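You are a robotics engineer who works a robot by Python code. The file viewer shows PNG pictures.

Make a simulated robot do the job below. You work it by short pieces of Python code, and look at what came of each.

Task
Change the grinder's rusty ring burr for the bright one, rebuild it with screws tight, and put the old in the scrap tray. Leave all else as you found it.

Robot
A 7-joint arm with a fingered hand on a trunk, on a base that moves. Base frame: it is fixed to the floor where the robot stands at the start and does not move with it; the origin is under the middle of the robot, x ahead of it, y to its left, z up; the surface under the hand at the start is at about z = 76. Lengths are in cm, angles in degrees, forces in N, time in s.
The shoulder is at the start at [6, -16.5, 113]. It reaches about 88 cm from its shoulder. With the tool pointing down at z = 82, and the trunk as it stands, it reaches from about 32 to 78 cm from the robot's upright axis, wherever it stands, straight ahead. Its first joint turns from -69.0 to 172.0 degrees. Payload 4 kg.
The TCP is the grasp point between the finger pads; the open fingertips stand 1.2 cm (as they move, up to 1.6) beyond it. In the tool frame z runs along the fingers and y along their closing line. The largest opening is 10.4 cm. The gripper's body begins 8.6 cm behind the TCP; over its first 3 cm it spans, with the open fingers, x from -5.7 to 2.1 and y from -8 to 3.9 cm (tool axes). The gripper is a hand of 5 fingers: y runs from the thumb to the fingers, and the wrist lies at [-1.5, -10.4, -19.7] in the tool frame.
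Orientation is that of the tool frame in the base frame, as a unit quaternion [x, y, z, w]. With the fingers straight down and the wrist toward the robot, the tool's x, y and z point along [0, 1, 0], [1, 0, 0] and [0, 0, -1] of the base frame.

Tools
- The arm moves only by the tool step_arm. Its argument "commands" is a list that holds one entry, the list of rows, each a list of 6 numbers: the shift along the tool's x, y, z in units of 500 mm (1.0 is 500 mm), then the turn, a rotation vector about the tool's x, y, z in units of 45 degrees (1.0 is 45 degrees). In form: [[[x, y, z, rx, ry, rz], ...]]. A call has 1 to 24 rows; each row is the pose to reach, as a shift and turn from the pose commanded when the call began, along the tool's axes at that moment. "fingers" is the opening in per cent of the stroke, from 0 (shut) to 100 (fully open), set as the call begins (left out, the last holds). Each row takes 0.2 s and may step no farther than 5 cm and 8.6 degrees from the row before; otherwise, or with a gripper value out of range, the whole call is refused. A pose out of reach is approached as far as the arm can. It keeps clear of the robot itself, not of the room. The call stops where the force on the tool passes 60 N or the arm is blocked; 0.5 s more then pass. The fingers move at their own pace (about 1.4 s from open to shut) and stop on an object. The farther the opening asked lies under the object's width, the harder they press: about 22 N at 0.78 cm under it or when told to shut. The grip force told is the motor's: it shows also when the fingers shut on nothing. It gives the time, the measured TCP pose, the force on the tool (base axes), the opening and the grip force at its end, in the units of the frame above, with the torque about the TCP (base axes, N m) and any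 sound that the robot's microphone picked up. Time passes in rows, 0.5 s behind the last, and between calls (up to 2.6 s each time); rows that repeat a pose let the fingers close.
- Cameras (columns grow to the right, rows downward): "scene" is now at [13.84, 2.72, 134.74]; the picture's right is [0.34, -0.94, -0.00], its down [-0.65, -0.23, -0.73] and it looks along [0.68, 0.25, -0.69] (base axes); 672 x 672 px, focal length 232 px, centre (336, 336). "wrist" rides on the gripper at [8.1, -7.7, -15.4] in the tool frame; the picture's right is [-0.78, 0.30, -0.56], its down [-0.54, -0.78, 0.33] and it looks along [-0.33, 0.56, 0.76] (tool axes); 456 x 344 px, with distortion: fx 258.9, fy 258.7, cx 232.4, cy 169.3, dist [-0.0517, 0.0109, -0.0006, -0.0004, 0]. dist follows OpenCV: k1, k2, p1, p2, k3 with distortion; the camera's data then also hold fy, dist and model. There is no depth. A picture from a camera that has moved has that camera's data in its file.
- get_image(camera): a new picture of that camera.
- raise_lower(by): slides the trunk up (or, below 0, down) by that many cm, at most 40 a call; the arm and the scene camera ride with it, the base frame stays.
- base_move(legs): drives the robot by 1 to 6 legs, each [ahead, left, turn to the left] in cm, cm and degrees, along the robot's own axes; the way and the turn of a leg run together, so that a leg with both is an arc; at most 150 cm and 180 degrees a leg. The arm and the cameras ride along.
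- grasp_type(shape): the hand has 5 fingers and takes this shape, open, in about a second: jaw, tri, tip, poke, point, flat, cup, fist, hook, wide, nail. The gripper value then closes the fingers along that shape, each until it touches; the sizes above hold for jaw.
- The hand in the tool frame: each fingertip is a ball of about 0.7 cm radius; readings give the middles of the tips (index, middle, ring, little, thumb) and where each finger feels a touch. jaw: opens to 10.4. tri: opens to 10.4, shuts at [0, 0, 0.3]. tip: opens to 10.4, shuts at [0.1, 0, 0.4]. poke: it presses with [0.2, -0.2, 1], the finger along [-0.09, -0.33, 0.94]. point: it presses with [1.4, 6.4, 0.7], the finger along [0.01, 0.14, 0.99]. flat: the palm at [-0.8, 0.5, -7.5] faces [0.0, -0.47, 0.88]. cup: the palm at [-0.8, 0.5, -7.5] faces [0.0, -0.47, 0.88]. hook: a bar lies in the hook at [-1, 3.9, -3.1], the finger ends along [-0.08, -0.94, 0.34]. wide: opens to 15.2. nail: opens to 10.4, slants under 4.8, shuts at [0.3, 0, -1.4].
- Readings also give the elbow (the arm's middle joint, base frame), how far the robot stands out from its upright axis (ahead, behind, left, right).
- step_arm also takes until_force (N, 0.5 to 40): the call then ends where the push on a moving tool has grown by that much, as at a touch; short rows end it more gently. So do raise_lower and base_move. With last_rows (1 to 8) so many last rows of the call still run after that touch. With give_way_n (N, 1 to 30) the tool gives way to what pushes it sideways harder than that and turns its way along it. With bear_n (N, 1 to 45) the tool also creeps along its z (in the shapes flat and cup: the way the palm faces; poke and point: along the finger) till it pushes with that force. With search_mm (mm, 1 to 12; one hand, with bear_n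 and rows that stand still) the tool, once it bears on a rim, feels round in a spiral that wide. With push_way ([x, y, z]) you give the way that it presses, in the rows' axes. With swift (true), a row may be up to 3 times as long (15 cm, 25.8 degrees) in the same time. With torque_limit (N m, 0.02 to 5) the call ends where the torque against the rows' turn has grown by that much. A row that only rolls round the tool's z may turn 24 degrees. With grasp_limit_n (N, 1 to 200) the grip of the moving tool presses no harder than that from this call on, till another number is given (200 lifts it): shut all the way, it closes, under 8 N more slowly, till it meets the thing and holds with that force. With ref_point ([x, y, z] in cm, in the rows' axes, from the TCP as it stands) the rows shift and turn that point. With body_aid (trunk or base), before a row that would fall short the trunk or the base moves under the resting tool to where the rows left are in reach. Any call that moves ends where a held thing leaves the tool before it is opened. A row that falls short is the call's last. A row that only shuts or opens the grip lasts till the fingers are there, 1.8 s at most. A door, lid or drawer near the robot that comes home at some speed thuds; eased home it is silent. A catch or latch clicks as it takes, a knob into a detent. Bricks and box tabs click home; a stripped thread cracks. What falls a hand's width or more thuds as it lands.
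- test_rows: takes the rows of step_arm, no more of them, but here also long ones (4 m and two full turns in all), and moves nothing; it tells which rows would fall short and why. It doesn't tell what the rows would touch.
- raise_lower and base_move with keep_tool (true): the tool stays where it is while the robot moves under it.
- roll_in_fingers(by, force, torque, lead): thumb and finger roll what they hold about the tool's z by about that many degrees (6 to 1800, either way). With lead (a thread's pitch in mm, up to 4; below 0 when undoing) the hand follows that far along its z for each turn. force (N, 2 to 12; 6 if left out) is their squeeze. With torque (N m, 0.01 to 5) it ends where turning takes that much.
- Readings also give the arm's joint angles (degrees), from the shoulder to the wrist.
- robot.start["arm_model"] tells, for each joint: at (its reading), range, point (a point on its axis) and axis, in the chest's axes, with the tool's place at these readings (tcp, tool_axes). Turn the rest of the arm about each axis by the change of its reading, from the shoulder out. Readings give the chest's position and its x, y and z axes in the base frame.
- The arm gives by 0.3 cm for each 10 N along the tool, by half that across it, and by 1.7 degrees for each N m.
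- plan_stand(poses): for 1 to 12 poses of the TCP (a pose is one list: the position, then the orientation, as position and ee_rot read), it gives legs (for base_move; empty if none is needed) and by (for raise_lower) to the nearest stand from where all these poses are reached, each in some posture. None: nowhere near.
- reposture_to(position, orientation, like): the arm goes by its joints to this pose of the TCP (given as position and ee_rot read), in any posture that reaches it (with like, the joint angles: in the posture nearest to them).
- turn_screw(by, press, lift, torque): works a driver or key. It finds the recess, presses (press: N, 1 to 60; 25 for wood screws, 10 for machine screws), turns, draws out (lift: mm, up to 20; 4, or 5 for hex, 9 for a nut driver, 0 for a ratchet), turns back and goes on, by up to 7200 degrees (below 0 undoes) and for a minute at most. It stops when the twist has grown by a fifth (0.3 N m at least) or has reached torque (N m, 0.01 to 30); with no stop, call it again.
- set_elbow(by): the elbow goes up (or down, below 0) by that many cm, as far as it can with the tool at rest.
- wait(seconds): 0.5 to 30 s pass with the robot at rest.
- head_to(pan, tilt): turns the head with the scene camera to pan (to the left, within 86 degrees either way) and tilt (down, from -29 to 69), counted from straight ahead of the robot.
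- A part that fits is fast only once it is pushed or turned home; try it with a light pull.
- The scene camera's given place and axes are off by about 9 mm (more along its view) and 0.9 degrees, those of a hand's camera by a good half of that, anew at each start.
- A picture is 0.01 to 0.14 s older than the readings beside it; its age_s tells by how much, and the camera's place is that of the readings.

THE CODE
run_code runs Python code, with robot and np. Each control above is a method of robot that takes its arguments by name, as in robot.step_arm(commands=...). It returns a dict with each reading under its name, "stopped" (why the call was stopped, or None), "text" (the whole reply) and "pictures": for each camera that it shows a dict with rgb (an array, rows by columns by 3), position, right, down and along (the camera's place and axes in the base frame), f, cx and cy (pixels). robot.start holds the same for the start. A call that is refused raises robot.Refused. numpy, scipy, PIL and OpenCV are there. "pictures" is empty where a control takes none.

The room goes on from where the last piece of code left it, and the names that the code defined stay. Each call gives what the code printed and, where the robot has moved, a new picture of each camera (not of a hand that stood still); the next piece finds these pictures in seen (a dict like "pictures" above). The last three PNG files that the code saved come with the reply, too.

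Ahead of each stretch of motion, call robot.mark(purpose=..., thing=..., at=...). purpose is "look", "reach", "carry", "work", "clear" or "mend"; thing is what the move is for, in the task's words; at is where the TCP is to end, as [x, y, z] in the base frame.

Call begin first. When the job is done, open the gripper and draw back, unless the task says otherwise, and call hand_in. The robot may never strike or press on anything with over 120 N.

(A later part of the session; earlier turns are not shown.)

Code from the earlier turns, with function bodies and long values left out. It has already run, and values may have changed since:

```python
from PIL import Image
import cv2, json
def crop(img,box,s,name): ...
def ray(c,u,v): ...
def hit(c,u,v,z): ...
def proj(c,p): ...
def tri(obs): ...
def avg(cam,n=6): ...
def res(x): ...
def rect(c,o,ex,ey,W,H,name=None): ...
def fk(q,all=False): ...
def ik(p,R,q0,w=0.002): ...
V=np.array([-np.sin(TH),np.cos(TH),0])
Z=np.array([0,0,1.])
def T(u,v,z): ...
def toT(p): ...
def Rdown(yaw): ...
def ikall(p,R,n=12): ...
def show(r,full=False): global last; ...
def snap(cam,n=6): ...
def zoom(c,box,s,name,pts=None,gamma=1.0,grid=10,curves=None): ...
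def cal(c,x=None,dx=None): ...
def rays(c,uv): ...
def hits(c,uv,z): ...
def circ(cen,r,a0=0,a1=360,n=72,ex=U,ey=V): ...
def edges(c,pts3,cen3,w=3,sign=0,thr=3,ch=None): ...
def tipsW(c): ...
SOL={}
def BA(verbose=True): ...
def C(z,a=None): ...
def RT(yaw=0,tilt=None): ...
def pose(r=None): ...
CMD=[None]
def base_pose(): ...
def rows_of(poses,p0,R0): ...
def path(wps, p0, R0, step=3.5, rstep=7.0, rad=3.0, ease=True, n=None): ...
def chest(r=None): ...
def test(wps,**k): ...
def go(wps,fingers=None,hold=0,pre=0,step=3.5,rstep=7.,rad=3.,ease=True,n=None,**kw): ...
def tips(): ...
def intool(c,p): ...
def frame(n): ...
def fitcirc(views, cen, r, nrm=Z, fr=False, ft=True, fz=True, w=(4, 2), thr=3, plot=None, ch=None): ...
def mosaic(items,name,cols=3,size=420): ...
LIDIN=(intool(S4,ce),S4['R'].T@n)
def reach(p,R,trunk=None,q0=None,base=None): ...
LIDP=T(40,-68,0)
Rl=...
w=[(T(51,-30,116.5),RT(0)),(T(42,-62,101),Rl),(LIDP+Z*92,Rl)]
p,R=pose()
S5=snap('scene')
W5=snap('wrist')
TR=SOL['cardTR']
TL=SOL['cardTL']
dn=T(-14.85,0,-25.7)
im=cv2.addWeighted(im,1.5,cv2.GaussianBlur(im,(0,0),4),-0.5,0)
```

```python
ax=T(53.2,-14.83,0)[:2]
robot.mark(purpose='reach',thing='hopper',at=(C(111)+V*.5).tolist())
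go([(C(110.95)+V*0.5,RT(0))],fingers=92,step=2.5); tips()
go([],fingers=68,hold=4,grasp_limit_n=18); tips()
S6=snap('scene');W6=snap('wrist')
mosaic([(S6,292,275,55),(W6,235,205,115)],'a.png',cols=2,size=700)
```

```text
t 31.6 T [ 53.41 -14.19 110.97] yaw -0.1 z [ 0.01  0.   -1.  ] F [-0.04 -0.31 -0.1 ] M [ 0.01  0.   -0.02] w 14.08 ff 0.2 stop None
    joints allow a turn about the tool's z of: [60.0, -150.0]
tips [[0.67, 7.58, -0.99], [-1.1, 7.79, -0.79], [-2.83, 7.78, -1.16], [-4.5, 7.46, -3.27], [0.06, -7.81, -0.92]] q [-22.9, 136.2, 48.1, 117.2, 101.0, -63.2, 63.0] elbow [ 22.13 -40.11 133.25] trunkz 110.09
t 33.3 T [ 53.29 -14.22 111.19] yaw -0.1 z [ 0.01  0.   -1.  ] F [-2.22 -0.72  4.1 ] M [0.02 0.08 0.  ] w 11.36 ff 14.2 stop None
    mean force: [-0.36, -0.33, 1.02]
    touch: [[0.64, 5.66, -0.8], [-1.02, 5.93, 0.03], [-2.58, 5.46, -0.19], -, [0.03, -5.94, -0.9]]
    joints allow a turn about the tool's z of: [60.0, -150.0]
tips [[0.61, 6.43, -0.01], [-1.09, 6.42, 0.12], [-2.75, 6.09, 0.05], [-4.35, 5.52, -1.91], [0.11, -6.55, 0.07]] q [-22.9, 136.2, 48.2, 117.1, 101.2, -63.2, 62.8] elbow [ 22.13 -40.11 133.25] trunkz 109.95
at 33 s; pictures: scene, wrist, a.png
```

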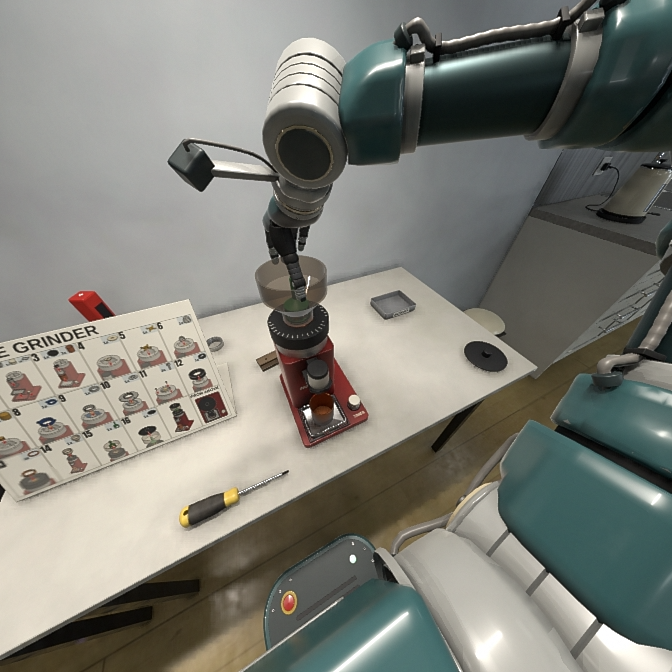

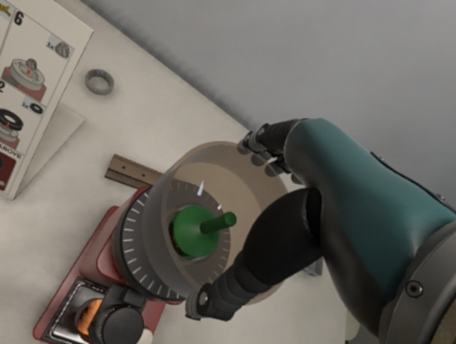

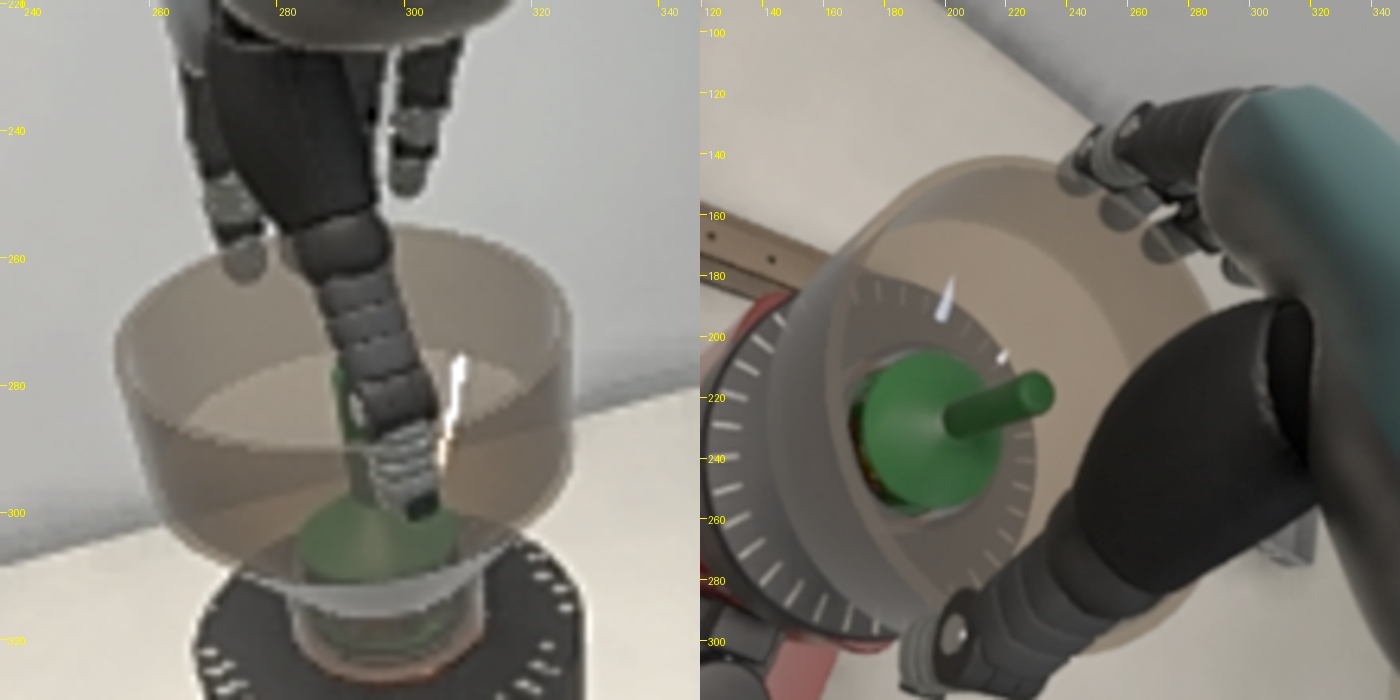

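```python
HOPGRIP=pose()
robot.mark(purpose='carry',thing='hopper',at=T(54,-64,87).tolist())
p,R=base_pose()
go([(p+Z*3.5,None)],n=7,until_force=18); tips()
S7=snap('scene');W7=snap('wrist')
mosaic([(S7,295,285,60),(W7,215,215,115)],'a.png',cols=2,size=700)
```

```text
t 35.2 T [ 53.45 -14.27 114.58] yaw -0.1 z [ 0.01  0.   -1.  ] F [-0.64  0.75 -1.1 ] M [0.02 0.01 0.  ] w 11.25 ff 18.5 stop None
    touch: [[0.61, 5.77, -0.78], [-1.03, 5.87, 0.23], [-2.66, 5.56, -0.09], -, [0.05, -5.92, -0.79]]
    joints allow a turn about the tool's z of: [50.0, -140.0]
tips [[0.68, 6.33, -0.04], [-1.12, 6.35, 0.16], [-2.79, 6.08, -0.15], [-4.35, 5.52, -1.91], [-0.01, -6.53, -0.1]] q [-21.1, 137.1, 50.0, 112.8, 105.7, -66.3, 58.6] elbow [ 21.47 -40.04 133.56] trunkz 110.12
at 35 s; pictures: scene, wrist, a.png
```

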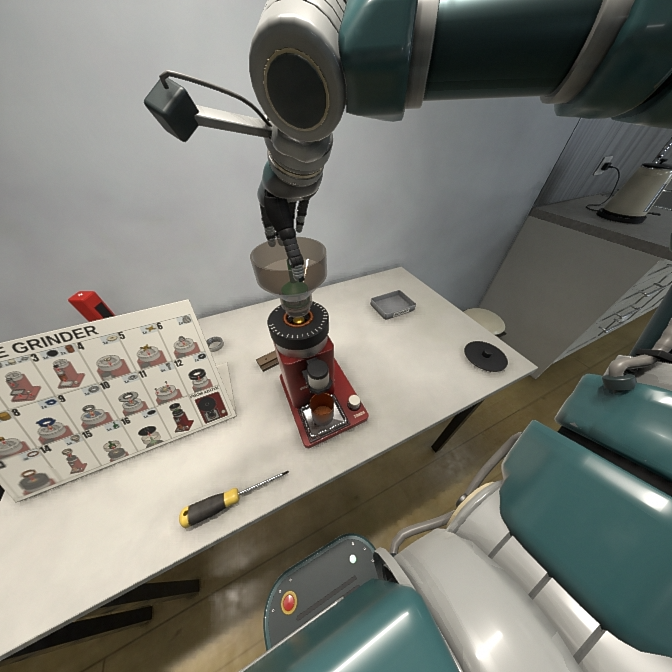

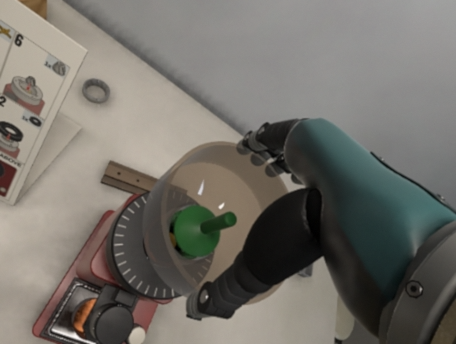

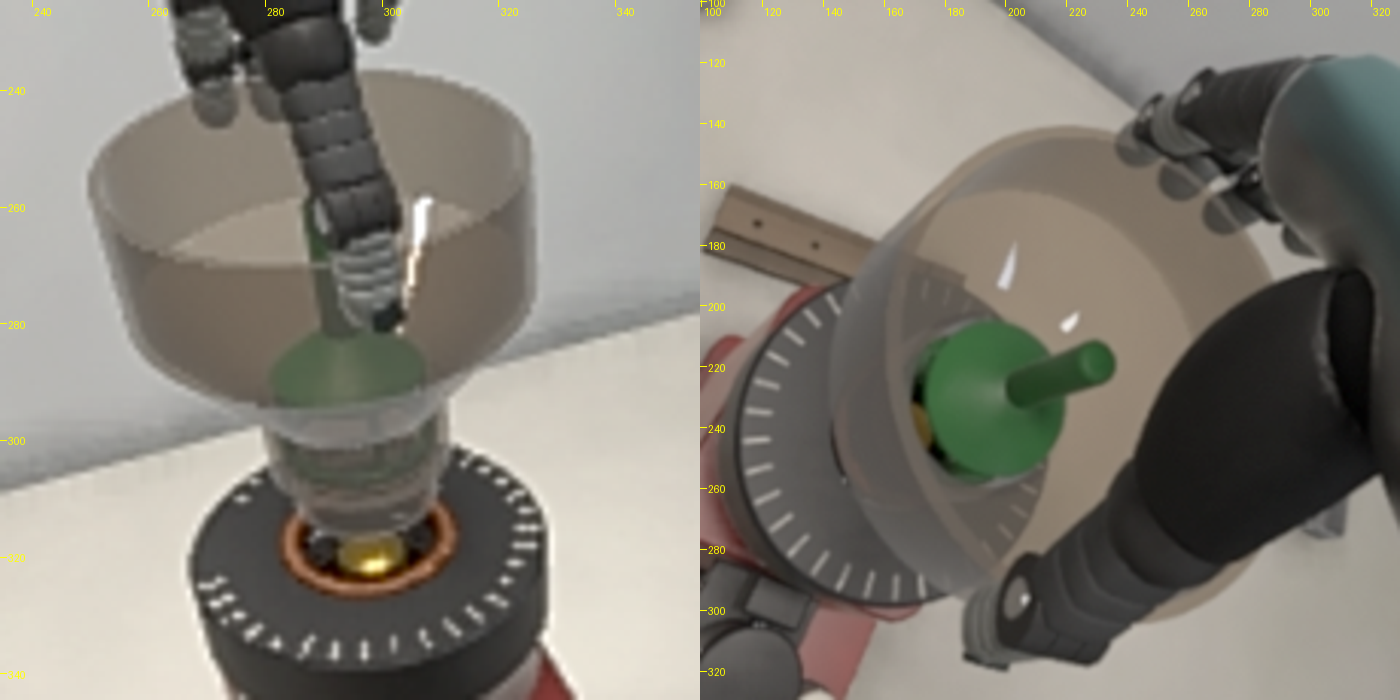

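```python
ce,n,r=fitcirc([(S7,[(-130,-40),(25,80)],1),(W7,[(10,75)],1)],C(115.4),5.92,w=(3,1.5))
HOPIN=(intool(S7,ce),S7['R'].T@n);print(HOPIN)
cv=[circ(ce,5.92),circ(ce-n*3.9,5.92),circ(ce-n*7.3,3.0),circ(ce-n*10.2,3.0),circ(ce-n*11.6,2.3),circ(C(101.7),2.95),circ(C(101.5),6.05)]
zoom(S7,(245,230,345,345),10,'a.png',gamma=0.7,curves=[proj(cal(S7),a) for a in cv])
zoom(S7,(270,285,325,340),18,'b.png',gamma=0.7)
```

```text
circle [ 53.27 -14.99 115.31] tilt [ 0.6 -0.1] r 5.92 n [34, 14] med res 0.08
(array([-0.72, -0.17, -0.74]), array([ 0.  ,  0.02, -1.  ]))
at 35 s; pictures: a.png, b.png
```

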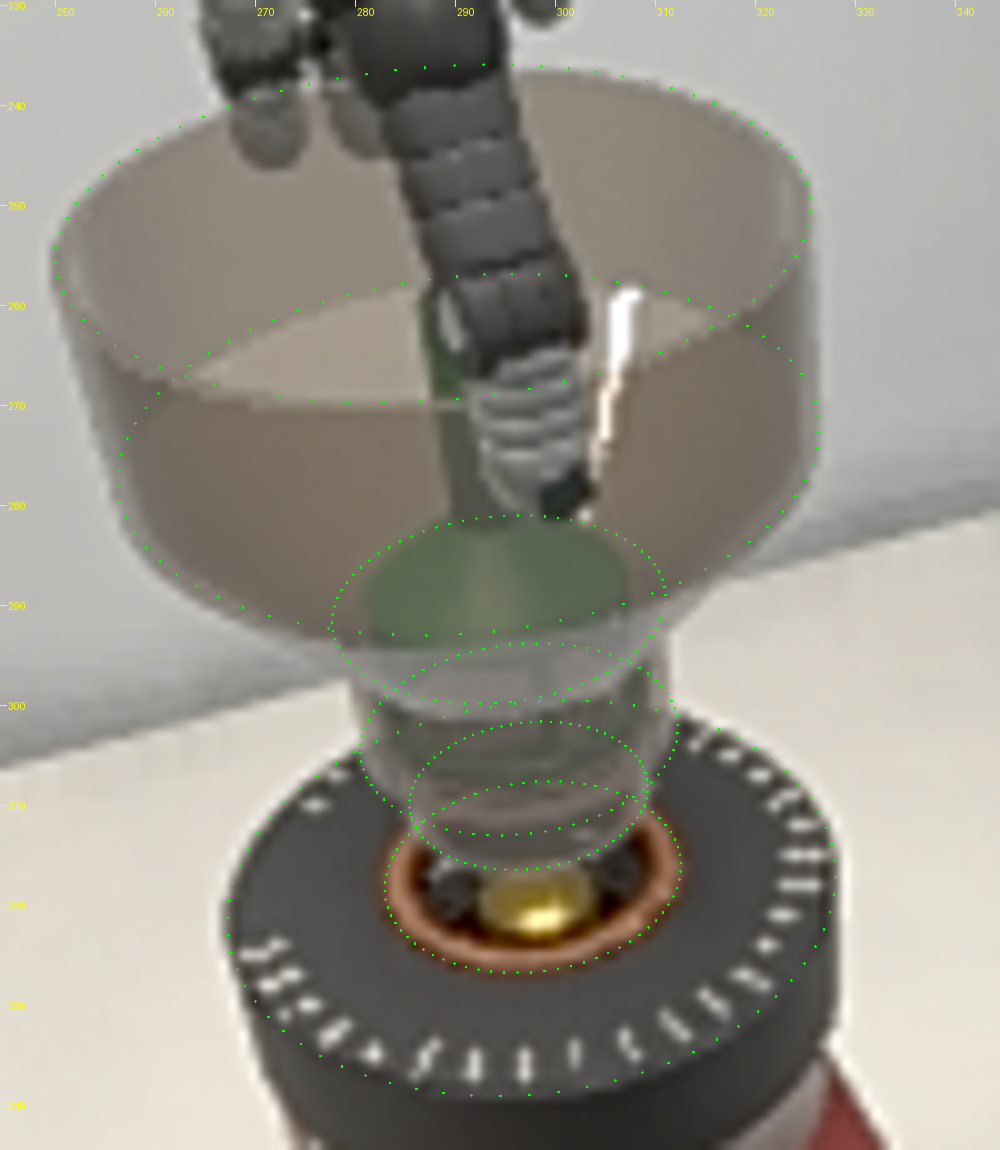

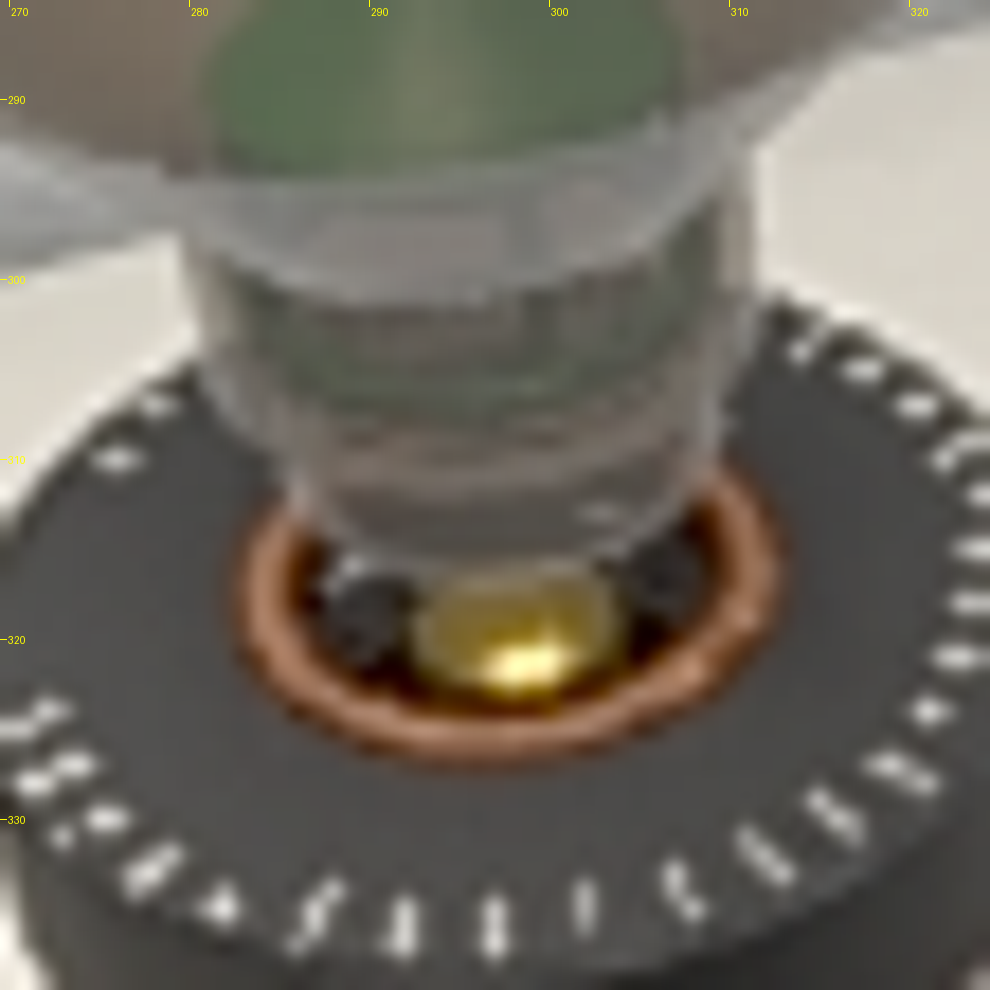

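```python
HOPP=T(54,-66,0)
Rh=RT(0,(0,-0.6,0)); print(toT(Rh@HOPIN[1]),toT(RT(0,(0,0.6,0))@HOPIN[1]))
robot.mark(purpose='carry',thing='hopper',at=(HOPP+Z*87).tolist())
w=[(T(53.3,-18,116),None),(T(53.5,-34,115),Rh),(T(54,-62,99),Rh),(HOPP+Z*88.6,Rh)]
test(w,step=3)
go(w,step=3); tips()
S8=snap('scene');W8=snap('wrist')
ce=S8['tcp']+S8['R']@HOPIN[0]
ce,n,r=fitcirc([(W8,[(10,75)],1),(S8,[(0,360)],1)],ce,5.92,nrm=S8['R']@HOPIN[1],w=(2,1.5),plot='a.png')
```

```text
[0.01 0.   1.  ] [0.03 0.   1.  ]
24 every row is in reach
fingertips at the last pose, as now bent (base frame): [[82.6, -33.3, 88.9], [83.4, -34.9, 88.7], [83.9, -36.5, 89.0], [84.0, -38.1, 90.8], [71.3, -39.4, 88.9]]
t 41.1 T [ 54.17 -66.11  88.88] yaw -0.1 z [ 0.01 -0.   -1.  ] F [ 0.61  0.6  -0.8 ] M [ 0.01 -0.    0.  ] w 11.12 ff 18.3 stop None
    touch: [[0.62, 5.69, -0.74], [-1.01, 5.83, 0.19], [-2.7, 5.52, -0.12], -, [-0.01, -6.11, -0.84]]
    joints allow a turn about the tool's z of: [130.0, -30.0]
tips [[0.77, 6.19, 0.12], [-1.08, 6.4, 0.23], [-2.83, 5.86, 0.01], [-4.35, 5.52, -1.91], [0.13, -6.57, -0.04]] q [-38.7, 97.5, 25.9, 60.8, 122.2, -48.4, -35.4] elbow [ 15.6  -51.1  113.09] trunkz 109.96
circle [ 53.8  -66.84  89.54] tilt [-2.  -4.4] r 5.92 n [6, 63] med res 0.26
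at 41 s; pictures: scene, wrist, a.png
```

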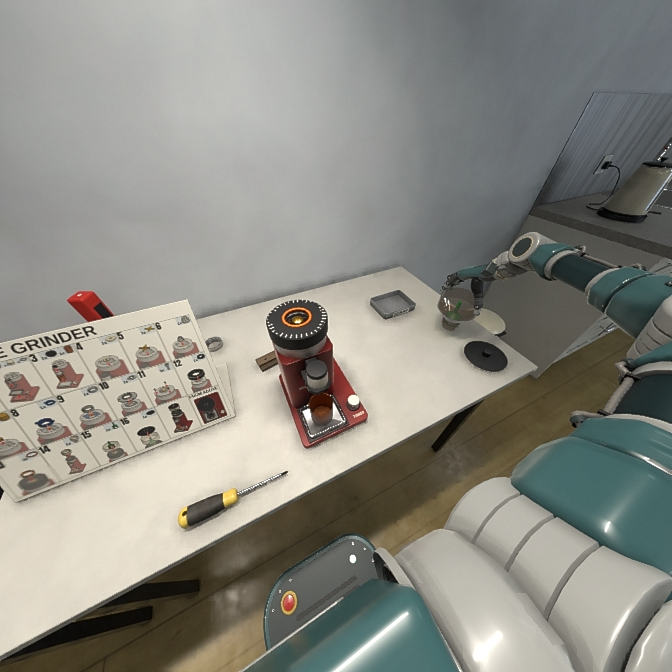

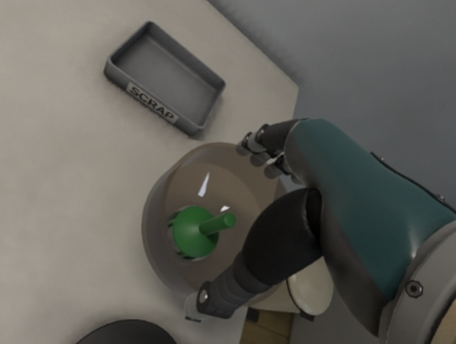

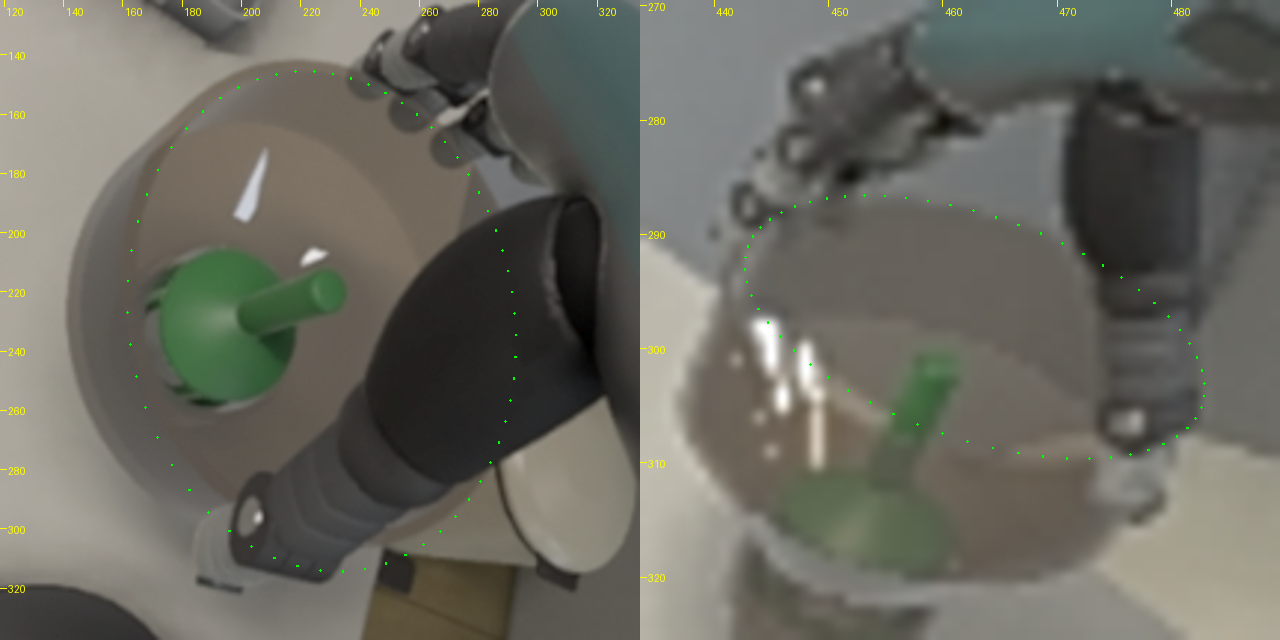

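```python
go([(HOPP+Z*86.2,Rh)],n=8,ease=False,until_force=3); tips()
W9=snap('wrist');S9=snap('scene')
mosaic([(W7,205,225,45),(W9,205,225,45),(S9,457,315,32)],'a.png',cols=3,size=500)
```

```text
t 43.2 T [ 54.09 -66.12  86.93] yaw -0.2 z [ 0.01 -0.   -1.  ] F [ 0.18 -0.09  0.5 ] M [-0.03  0.01  0.01] w 11.12 ff 18.1 stop stopped in row 8: the force on the tool changed by as much as was asked; the commanded pose now lies on the row's line, as far along as the tool got
    touch: [[0.54, 5.67, -0.74], [-0.93, 5.83, 0.21], [-2.65, 5.49, -0.12], -, [-0.07, -5.95, -0.78]]
    joints allow a turn about the tool's z of: [130.0, -20.0]
    stopped in row 8: the force on the tool changed by as much as was asked; the commanded pose now lies on the row's line, as far along as the tool got
tips [[0.54, 6.28, 0.11], [-1.08, 6.4, 0.23], [-2.83, 5.86, 0.01], [-4.35, 5.52, -1.91], [0.02, -6.62, -0.14]] q [-42.1, 97.9, 25.8, 60.5, 125.2, -45.8, -37.2] elbow [ 15.87 -51.07 112.91] trunkz 109.96
at 43 s; pictures: scene, wrist, a.png
```

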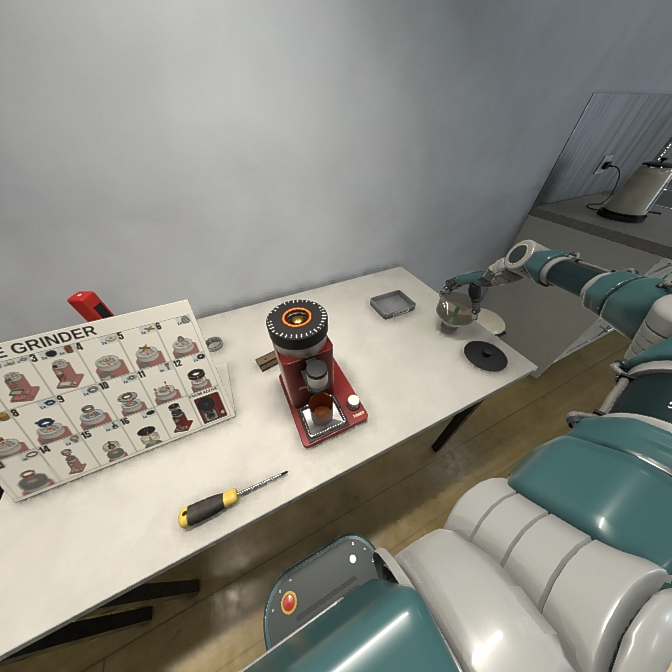

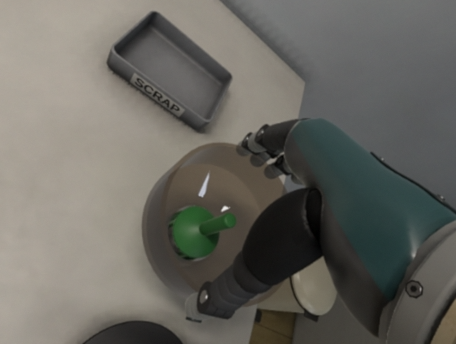

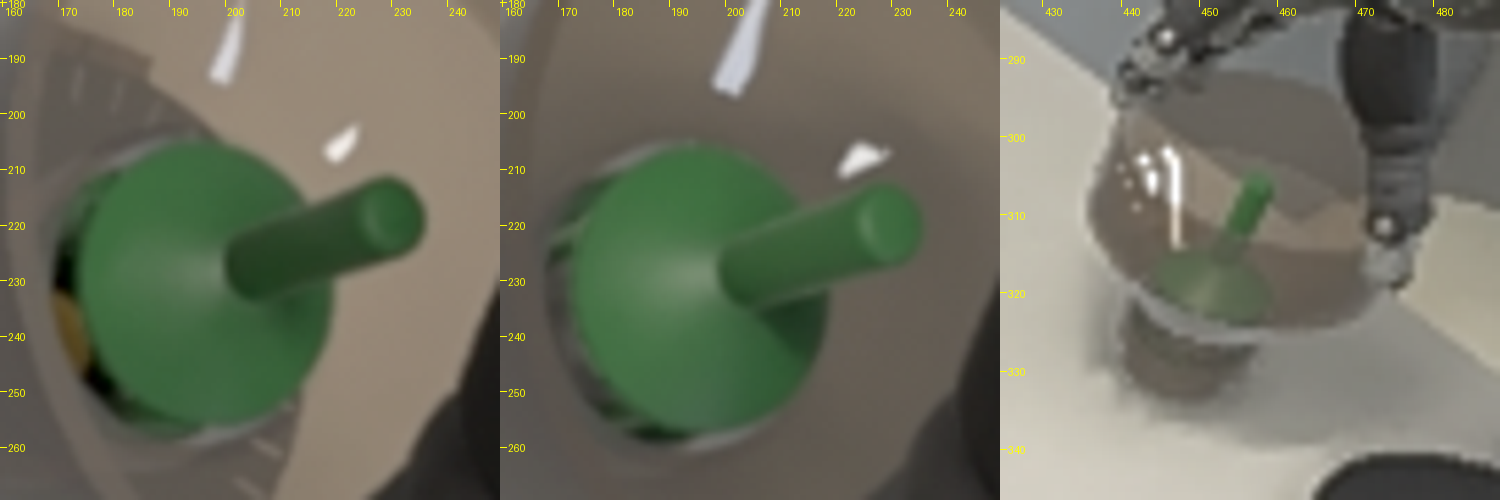

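```python
HOPPUT=pose()
robot.mark(purpose='clear',thing='hopper',at=(HOPP+Z*93).tolist())
go([],fingers=95,hold=3); tips()
W10=snap('wrist',4)
robot.mark(purpose='reach',thing='adjusting collar',at=(C(100.6)+V*.5).tolist())
go([(HOPP+Z*96,Rh),(T(53.5,-45,107),RT(0)),(T(53.2,-25,108),RT(0)),(C(105.5)+V*.6,RT(0))],step=4); tips()
S11=snap('scene');W11=snap('wrist')
mosaic([(S11,297,325,45),(W11,195,225,90)],'a.png',cols=2,size=750)
mosaic([(W9,205,225,45),(W10,205,225,45),(S11,457,315,32)],'b.png',cols=3,size=500)
```

```text
t 45.0 T [ 54.09 -66.13  86.94] yaw -0.1 z [ 0.01 -0.01 -1.  ] F [ 0.45  0.01 -0.7 ] M [0.04 0.01 0.  ] w 14.52 ff 0.1 stop None
    mean force: [0.25, -0.13, -0.07]
    joints allow a turn about the tool's z of: [130.0, -20.0]
tips [[0.64, 7.94, -1.11], [-1.03, 8.02, -1.0], [-2.81, 8.01, -1.43], [-4.39, 7.22, -3.18], [0.06, -8.02, -1.22]] q [-42.1, 97.8, 25.8, 60.6, 125.1, -45.8, -37.2] elbow [ 15.87 -51.07 112.91] trunkz 109.96
t 49.7 T [ 53.14 -14.32 105.77] yaw 0.3 z [ 0.  0. -1.] F [0.48 0.32 0.1 ] M [ 0.01 -0.04  0.  ] w 14.53 ff 0.1 stop None
    joints allow a turn about the tool's z of: [70.0, -160.0]
tips [[0.64, 7.94, -1.11], [-1.03, 8.02, -1.0], [-2.81, 8.01, -1.43], [-4.4, 7.43, -3.32], [0.06, -8.02, -1.22]] q [-25.6, 136.1, 43.7, 122.8, 93.4, -57.7, 69.5] elbow [ 23.08 -40.35 132.36] trunkz 109.98
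at 50 s; pictures: scene, wrist, a.png, b.png
```

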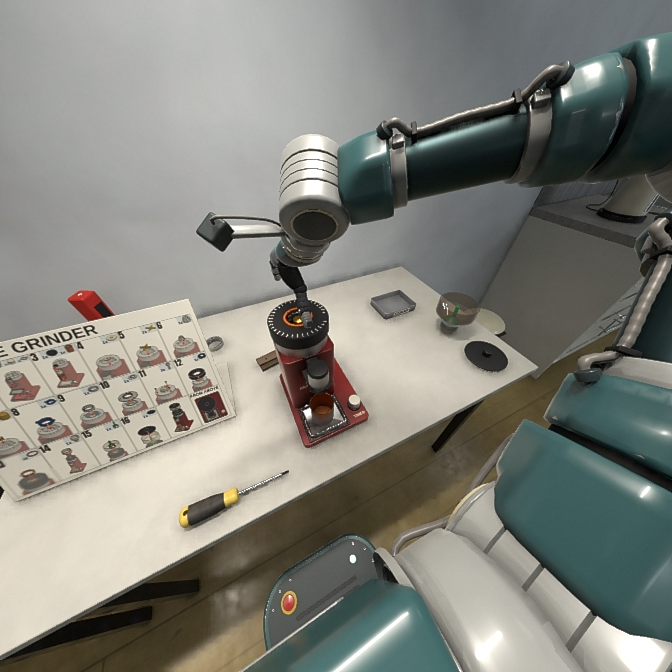

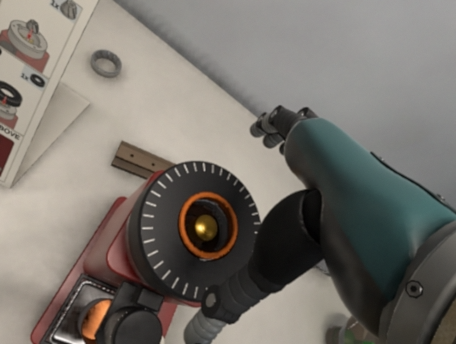

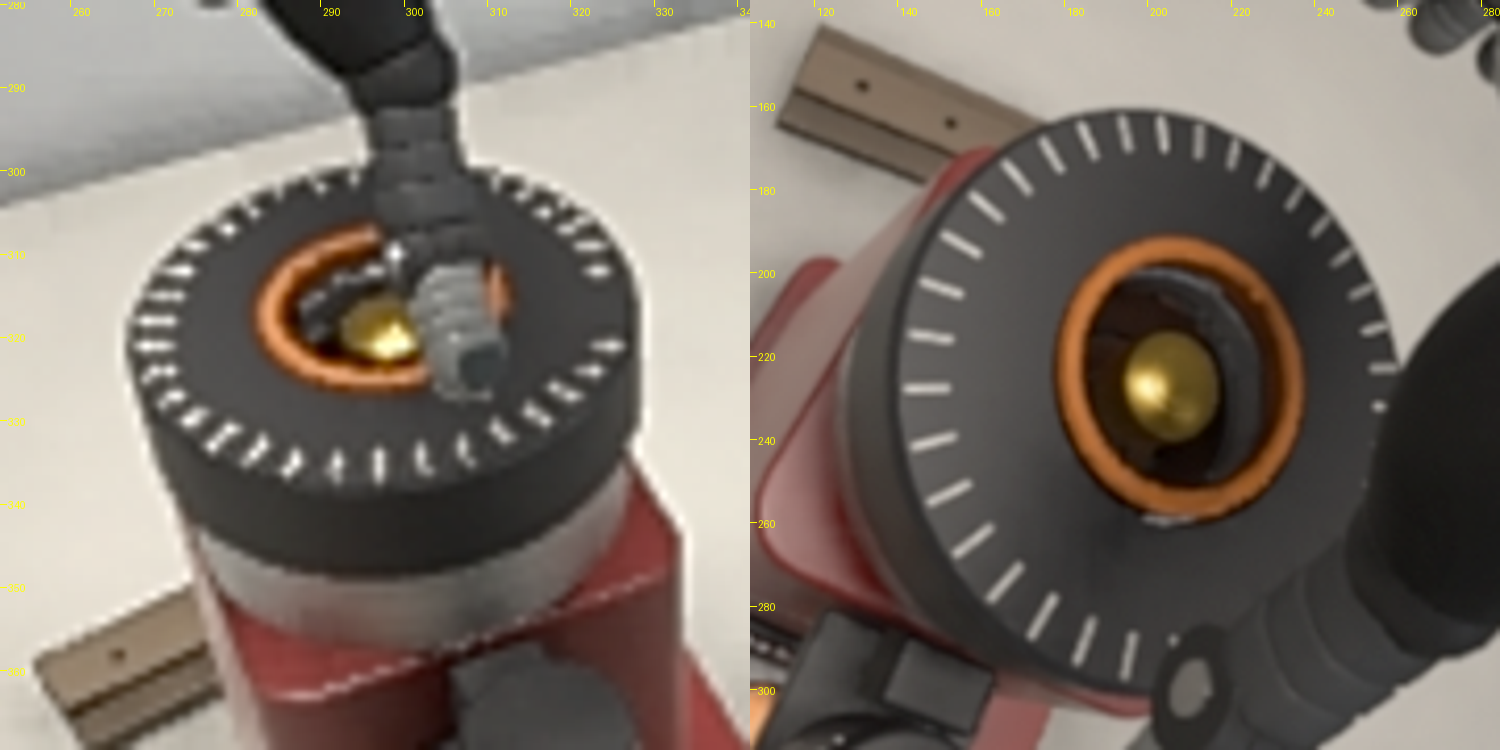

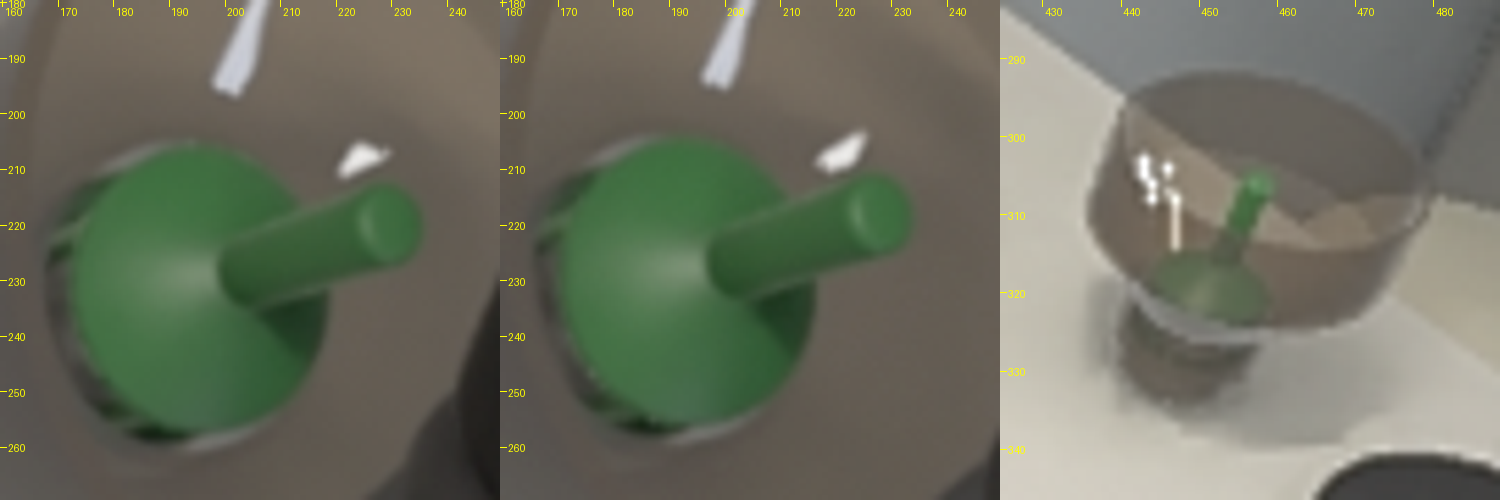

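```python
cg,n,rg=fitcirc([(S9,[(0,360)],-1),(W11,[(0,360)],-1)],C(101.7),2.95,fr=True,ft=False,w=(2,1.5),ch=[1,0,-1],plot='a.png')
cc_,n,rc=fitcirc([(S9,[(-70,60)],1),(W11,[(-50,30)],1)],C(101.5),6.05,fr=True,ft=False,w=(2,1.5),plot='b.png')
```

```text
circle [ 53.34 -14.88 101.8 ] tilt [-0. -0.] r 2.93 n [90, 90] med res 0.16
circle [ 53.31 -14.9  101.44] tilt [-0. -0.] r 6.09 n [30, 20] med res 0.12
at 50 s; pictures: a.png, b.png
```

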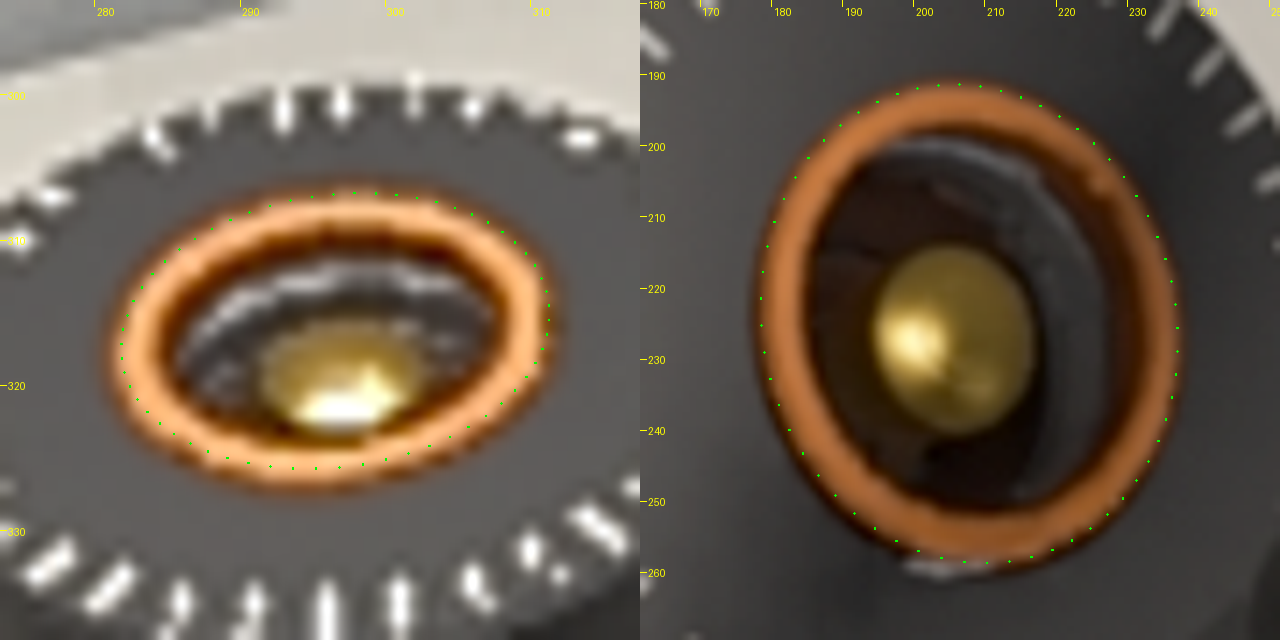

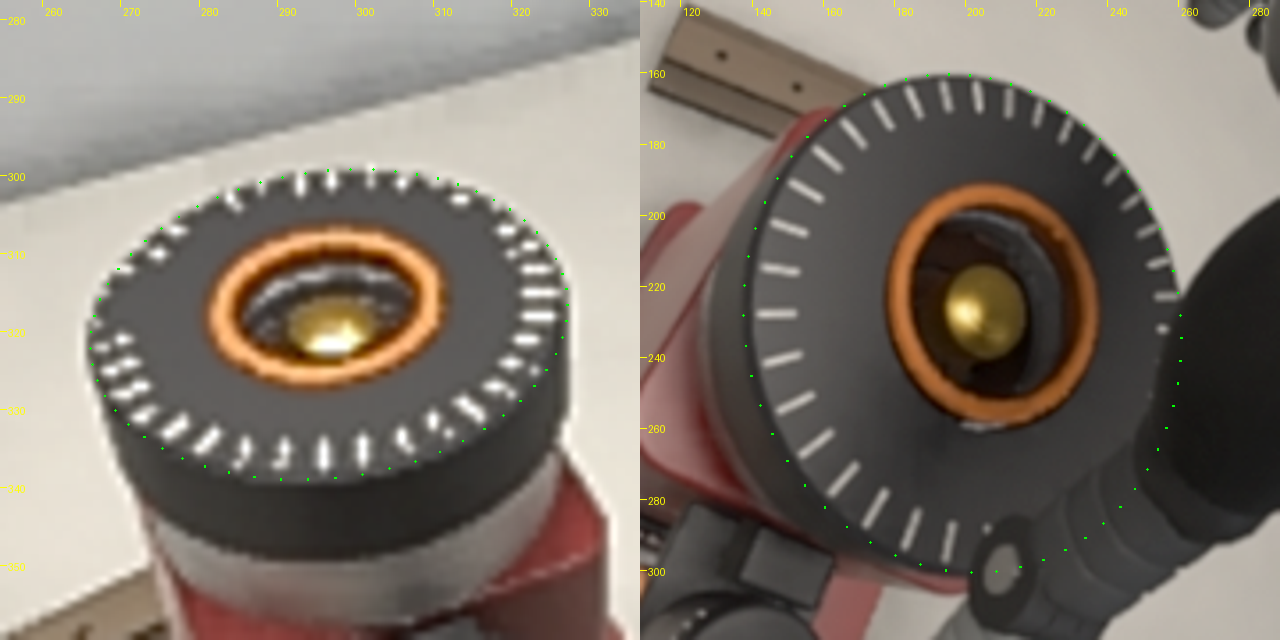

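```python
ax=T(53.25,-14.87,0)[:2]
CMD[0]=None
go([(C(100.6)+V*0.55,RT(0))],step=2.5)
go([],fingers=70,hold=6,grasp_limit_n=20); tips()
COLGRIP=pose(); W12=snap('wrist',4)
```

```text
t 51.2 T [ 53.24 -14.27 100.73] yaw 0.3 z [ 0.  0. -1.] F [-0.58 -0.28 -0.6 ] M [-0.01  0.02 -0.02] w 14.53 ff 0.1 stop None
    joints allow a turn about the tool's z of: [70.0, -160.0]
t 53.3 T [ 53.16 -14.34 100.68] yaw 0.3 z [-0. -0. -1.] F [-2.83  0.34  3.7 ] M [-0.01  0.16  0.  ] w 11.54 ff 16.2 stop None
    mean force: [-0.7, -0.68, 1.72]
    touch: [[0.67, 5.94, -1.13], [-0.98, 5.88, 0.1], [-2.53, 5.56, -0.15], -, [0.11, -5.99, -1.05]]
    joints allow a turn about the tool's z of: [70.0, -160.0]
tips [[0.61, 6.53, -0.12], [-1.05, 6.37, 0.16], [-2.84, 6.16, -0.12], [-4.33, 5.61, -1.82], [0.13, -6.68, -0.18]] q [-30.0, 136.7, 40.2, 126.2, 84.2, -53.3, 77.0] elbow [ 25.25 -39.94 131.32] trunkz 109.88
at 53 s; pictures: scene, wrist
```

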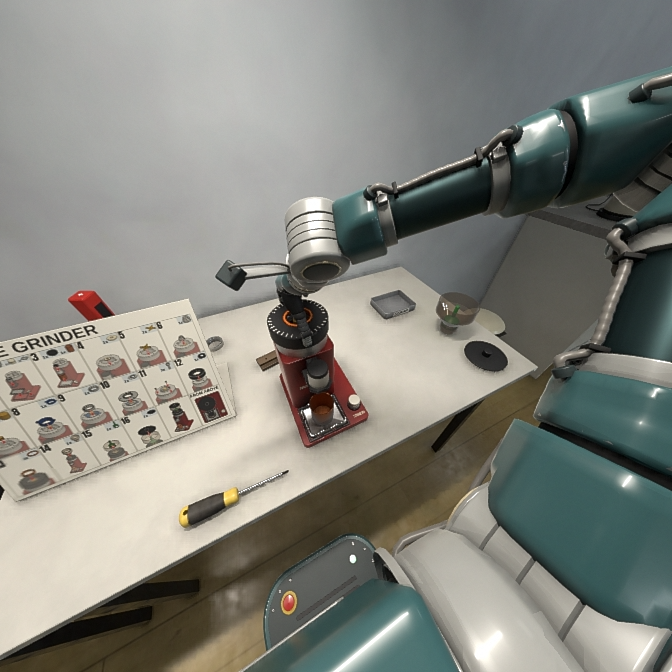

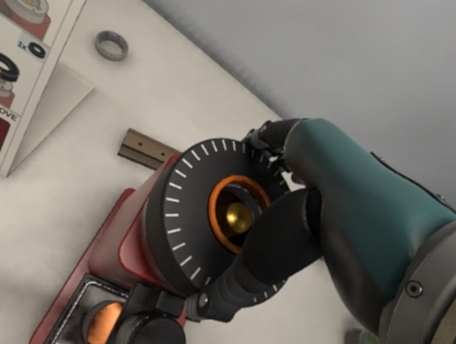

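```python
robot.mark(purpose='carry',thing='adjusting collar',at=T(41,-50,78).tolist())
p,R=base_pose()
go([(p+Z*4,None)],n=8,until_force=18); tips()
S13=snap('scene');W13=snap('wrist')
mosaic([(S13,297,325,48),(W13,195,225,100)],'a.png',cols=2,size=750)
```

```text
t 55.5 T [ 53.13 -14.15 104.54] yaw 0.1 z [-0. -0. -1.] F [-1.65 -0.22 -0.2 ] M [-0.01  0.02 -0.02] w 11.34 ff 19.7 stop None
    touch: [[0.61, 5.9, -1.05], [-1.02, 5.84, 0.14], [-2.56, 5.62, 0.01], -, [0.02, -5.99, -0.91]]
    joints allow a turn about the tool's z of: [70.0, -160.0]
tips [[0.61, 6.53, -0.12], [-1.13, 6.37, 0.2], [-2.73, 6.06, -0.01], [-4.33, 5.61, -1.82], [0.03, -6.62, -0.14]] q [-26.0, 136.6, 42.3, 123.8, 91.6, -56.1, 71.3] elbow [ 23.73 -39.92 132.44] trunkz 109.93
at 56 s; pictures: scene, wrist, a.png
```

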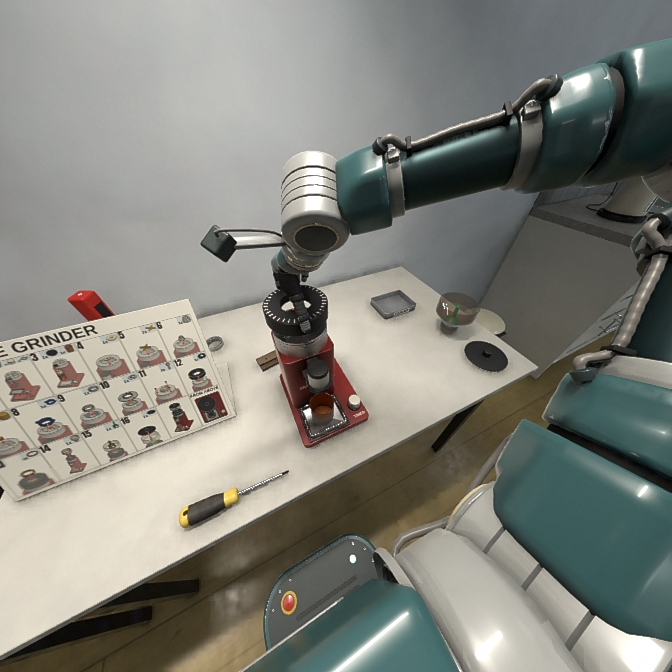

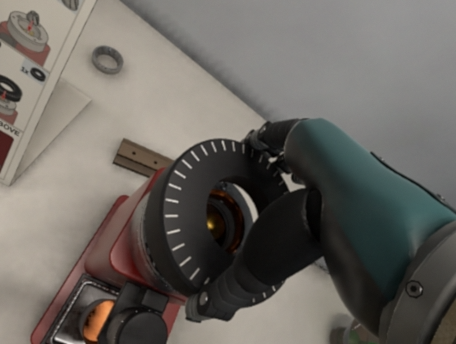

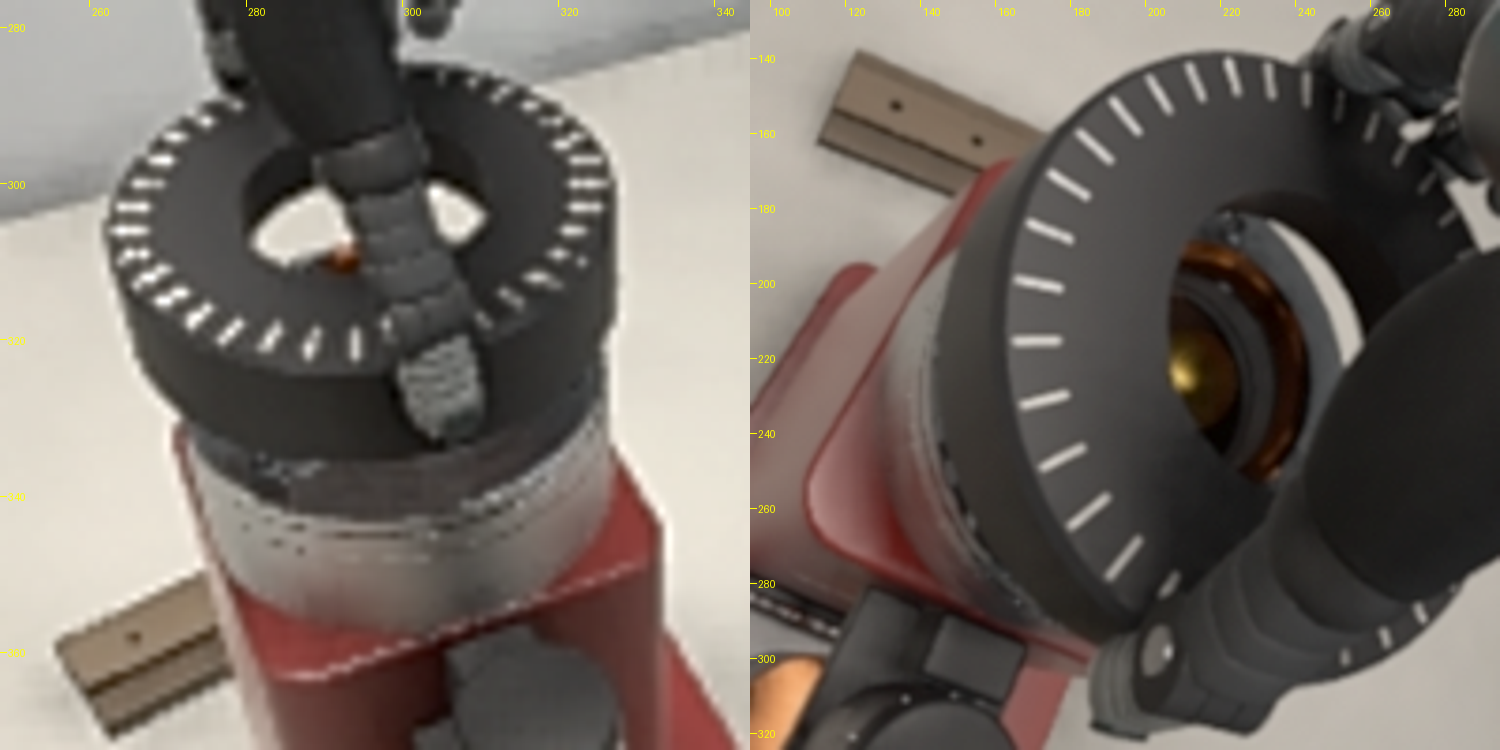

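```python
COLP=T(42,-51,0)
p,R=base_pose()
w=[(p+Z*1.5-V*3,None),(T(51,-31,105),RT(0)),(T(43,-48,89),RT(0)),(COLP+Z*79.6,RT(0))]
test(w,step=3)
go(w,step=3)
go([(COLP+Z*77.0,RT(0))],n=8,ease=False,until_force=3); tips()
S14=snap('scene');W14=snap('wrist')
mosaic([(S14,297,325,40)],'a.png',cols=1,size=900)
```

```text
20 every row is in reach
fingertips at the last pose, as now bent (base frame): [[65.2, -24.8, 79.6], [65.9, -26.4, 79.3], [66.2, -28.0, 79.5], [66.5, -29.6, 81.4], [53.6, -30.9, 79.7]]
t 60.0 T [ 41.79 -50.69  79.41] yaw -0.2 z [ 0.  0. -1.] F [-0.18  0.09 -0.5 ] M [-0.02 -0.01  0.02] w 11.34 ff 19.9 stop None
    touch: [[0.77, 5.83, -1.08], [-0.99, 5.86, 0.18], [-2.6, 5.48, 0.1], -, [0.06, -6.13, -0.85]]
    joints allow a turn about the tool's z of: [90.0, -170.0]
t 61.9 T [ 41.94 -50.9   77.82] yaw -0.2 z [-0.  0. -1.] F [-0.04 -0.31  2.  ] M [ 0.03  0.13 -0.03] w 11.24 ff 19.7 stop stopped in row 7: the force on the tool changed by as much as was asked; the commanded pose now lies on the row's line, as far along as the tool got
    touch: [[0.76, 5.66, -0.81], [-0.83, 5.76, 0.15], [-2.55, 5.49, 0.11], -, [-0.02, -6.1, -0.92]]
    joints allow a turn about the tool's z of: [90.0, -170.0]
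    stopped in row 7: the force on the tool changed by as much as was asked; the commanded pose now lies on the row's line, as far along as the tool got
tips [[0.62, 6.3, -0.03], [-1.07, 6.15, 0.14], [-2.67, 5.8, 0.1], [-4.33, 5.61, -1.82], [-0.13, -6.8, -0.22]] q [-23.4, 43.1, 44.0, 108.5, 61.1, -75.1, -15.8] elbow [  2.78 -41.48  87.69] trunkz 110.17
at 62 s; pictures: scene, wrist, a.png
```

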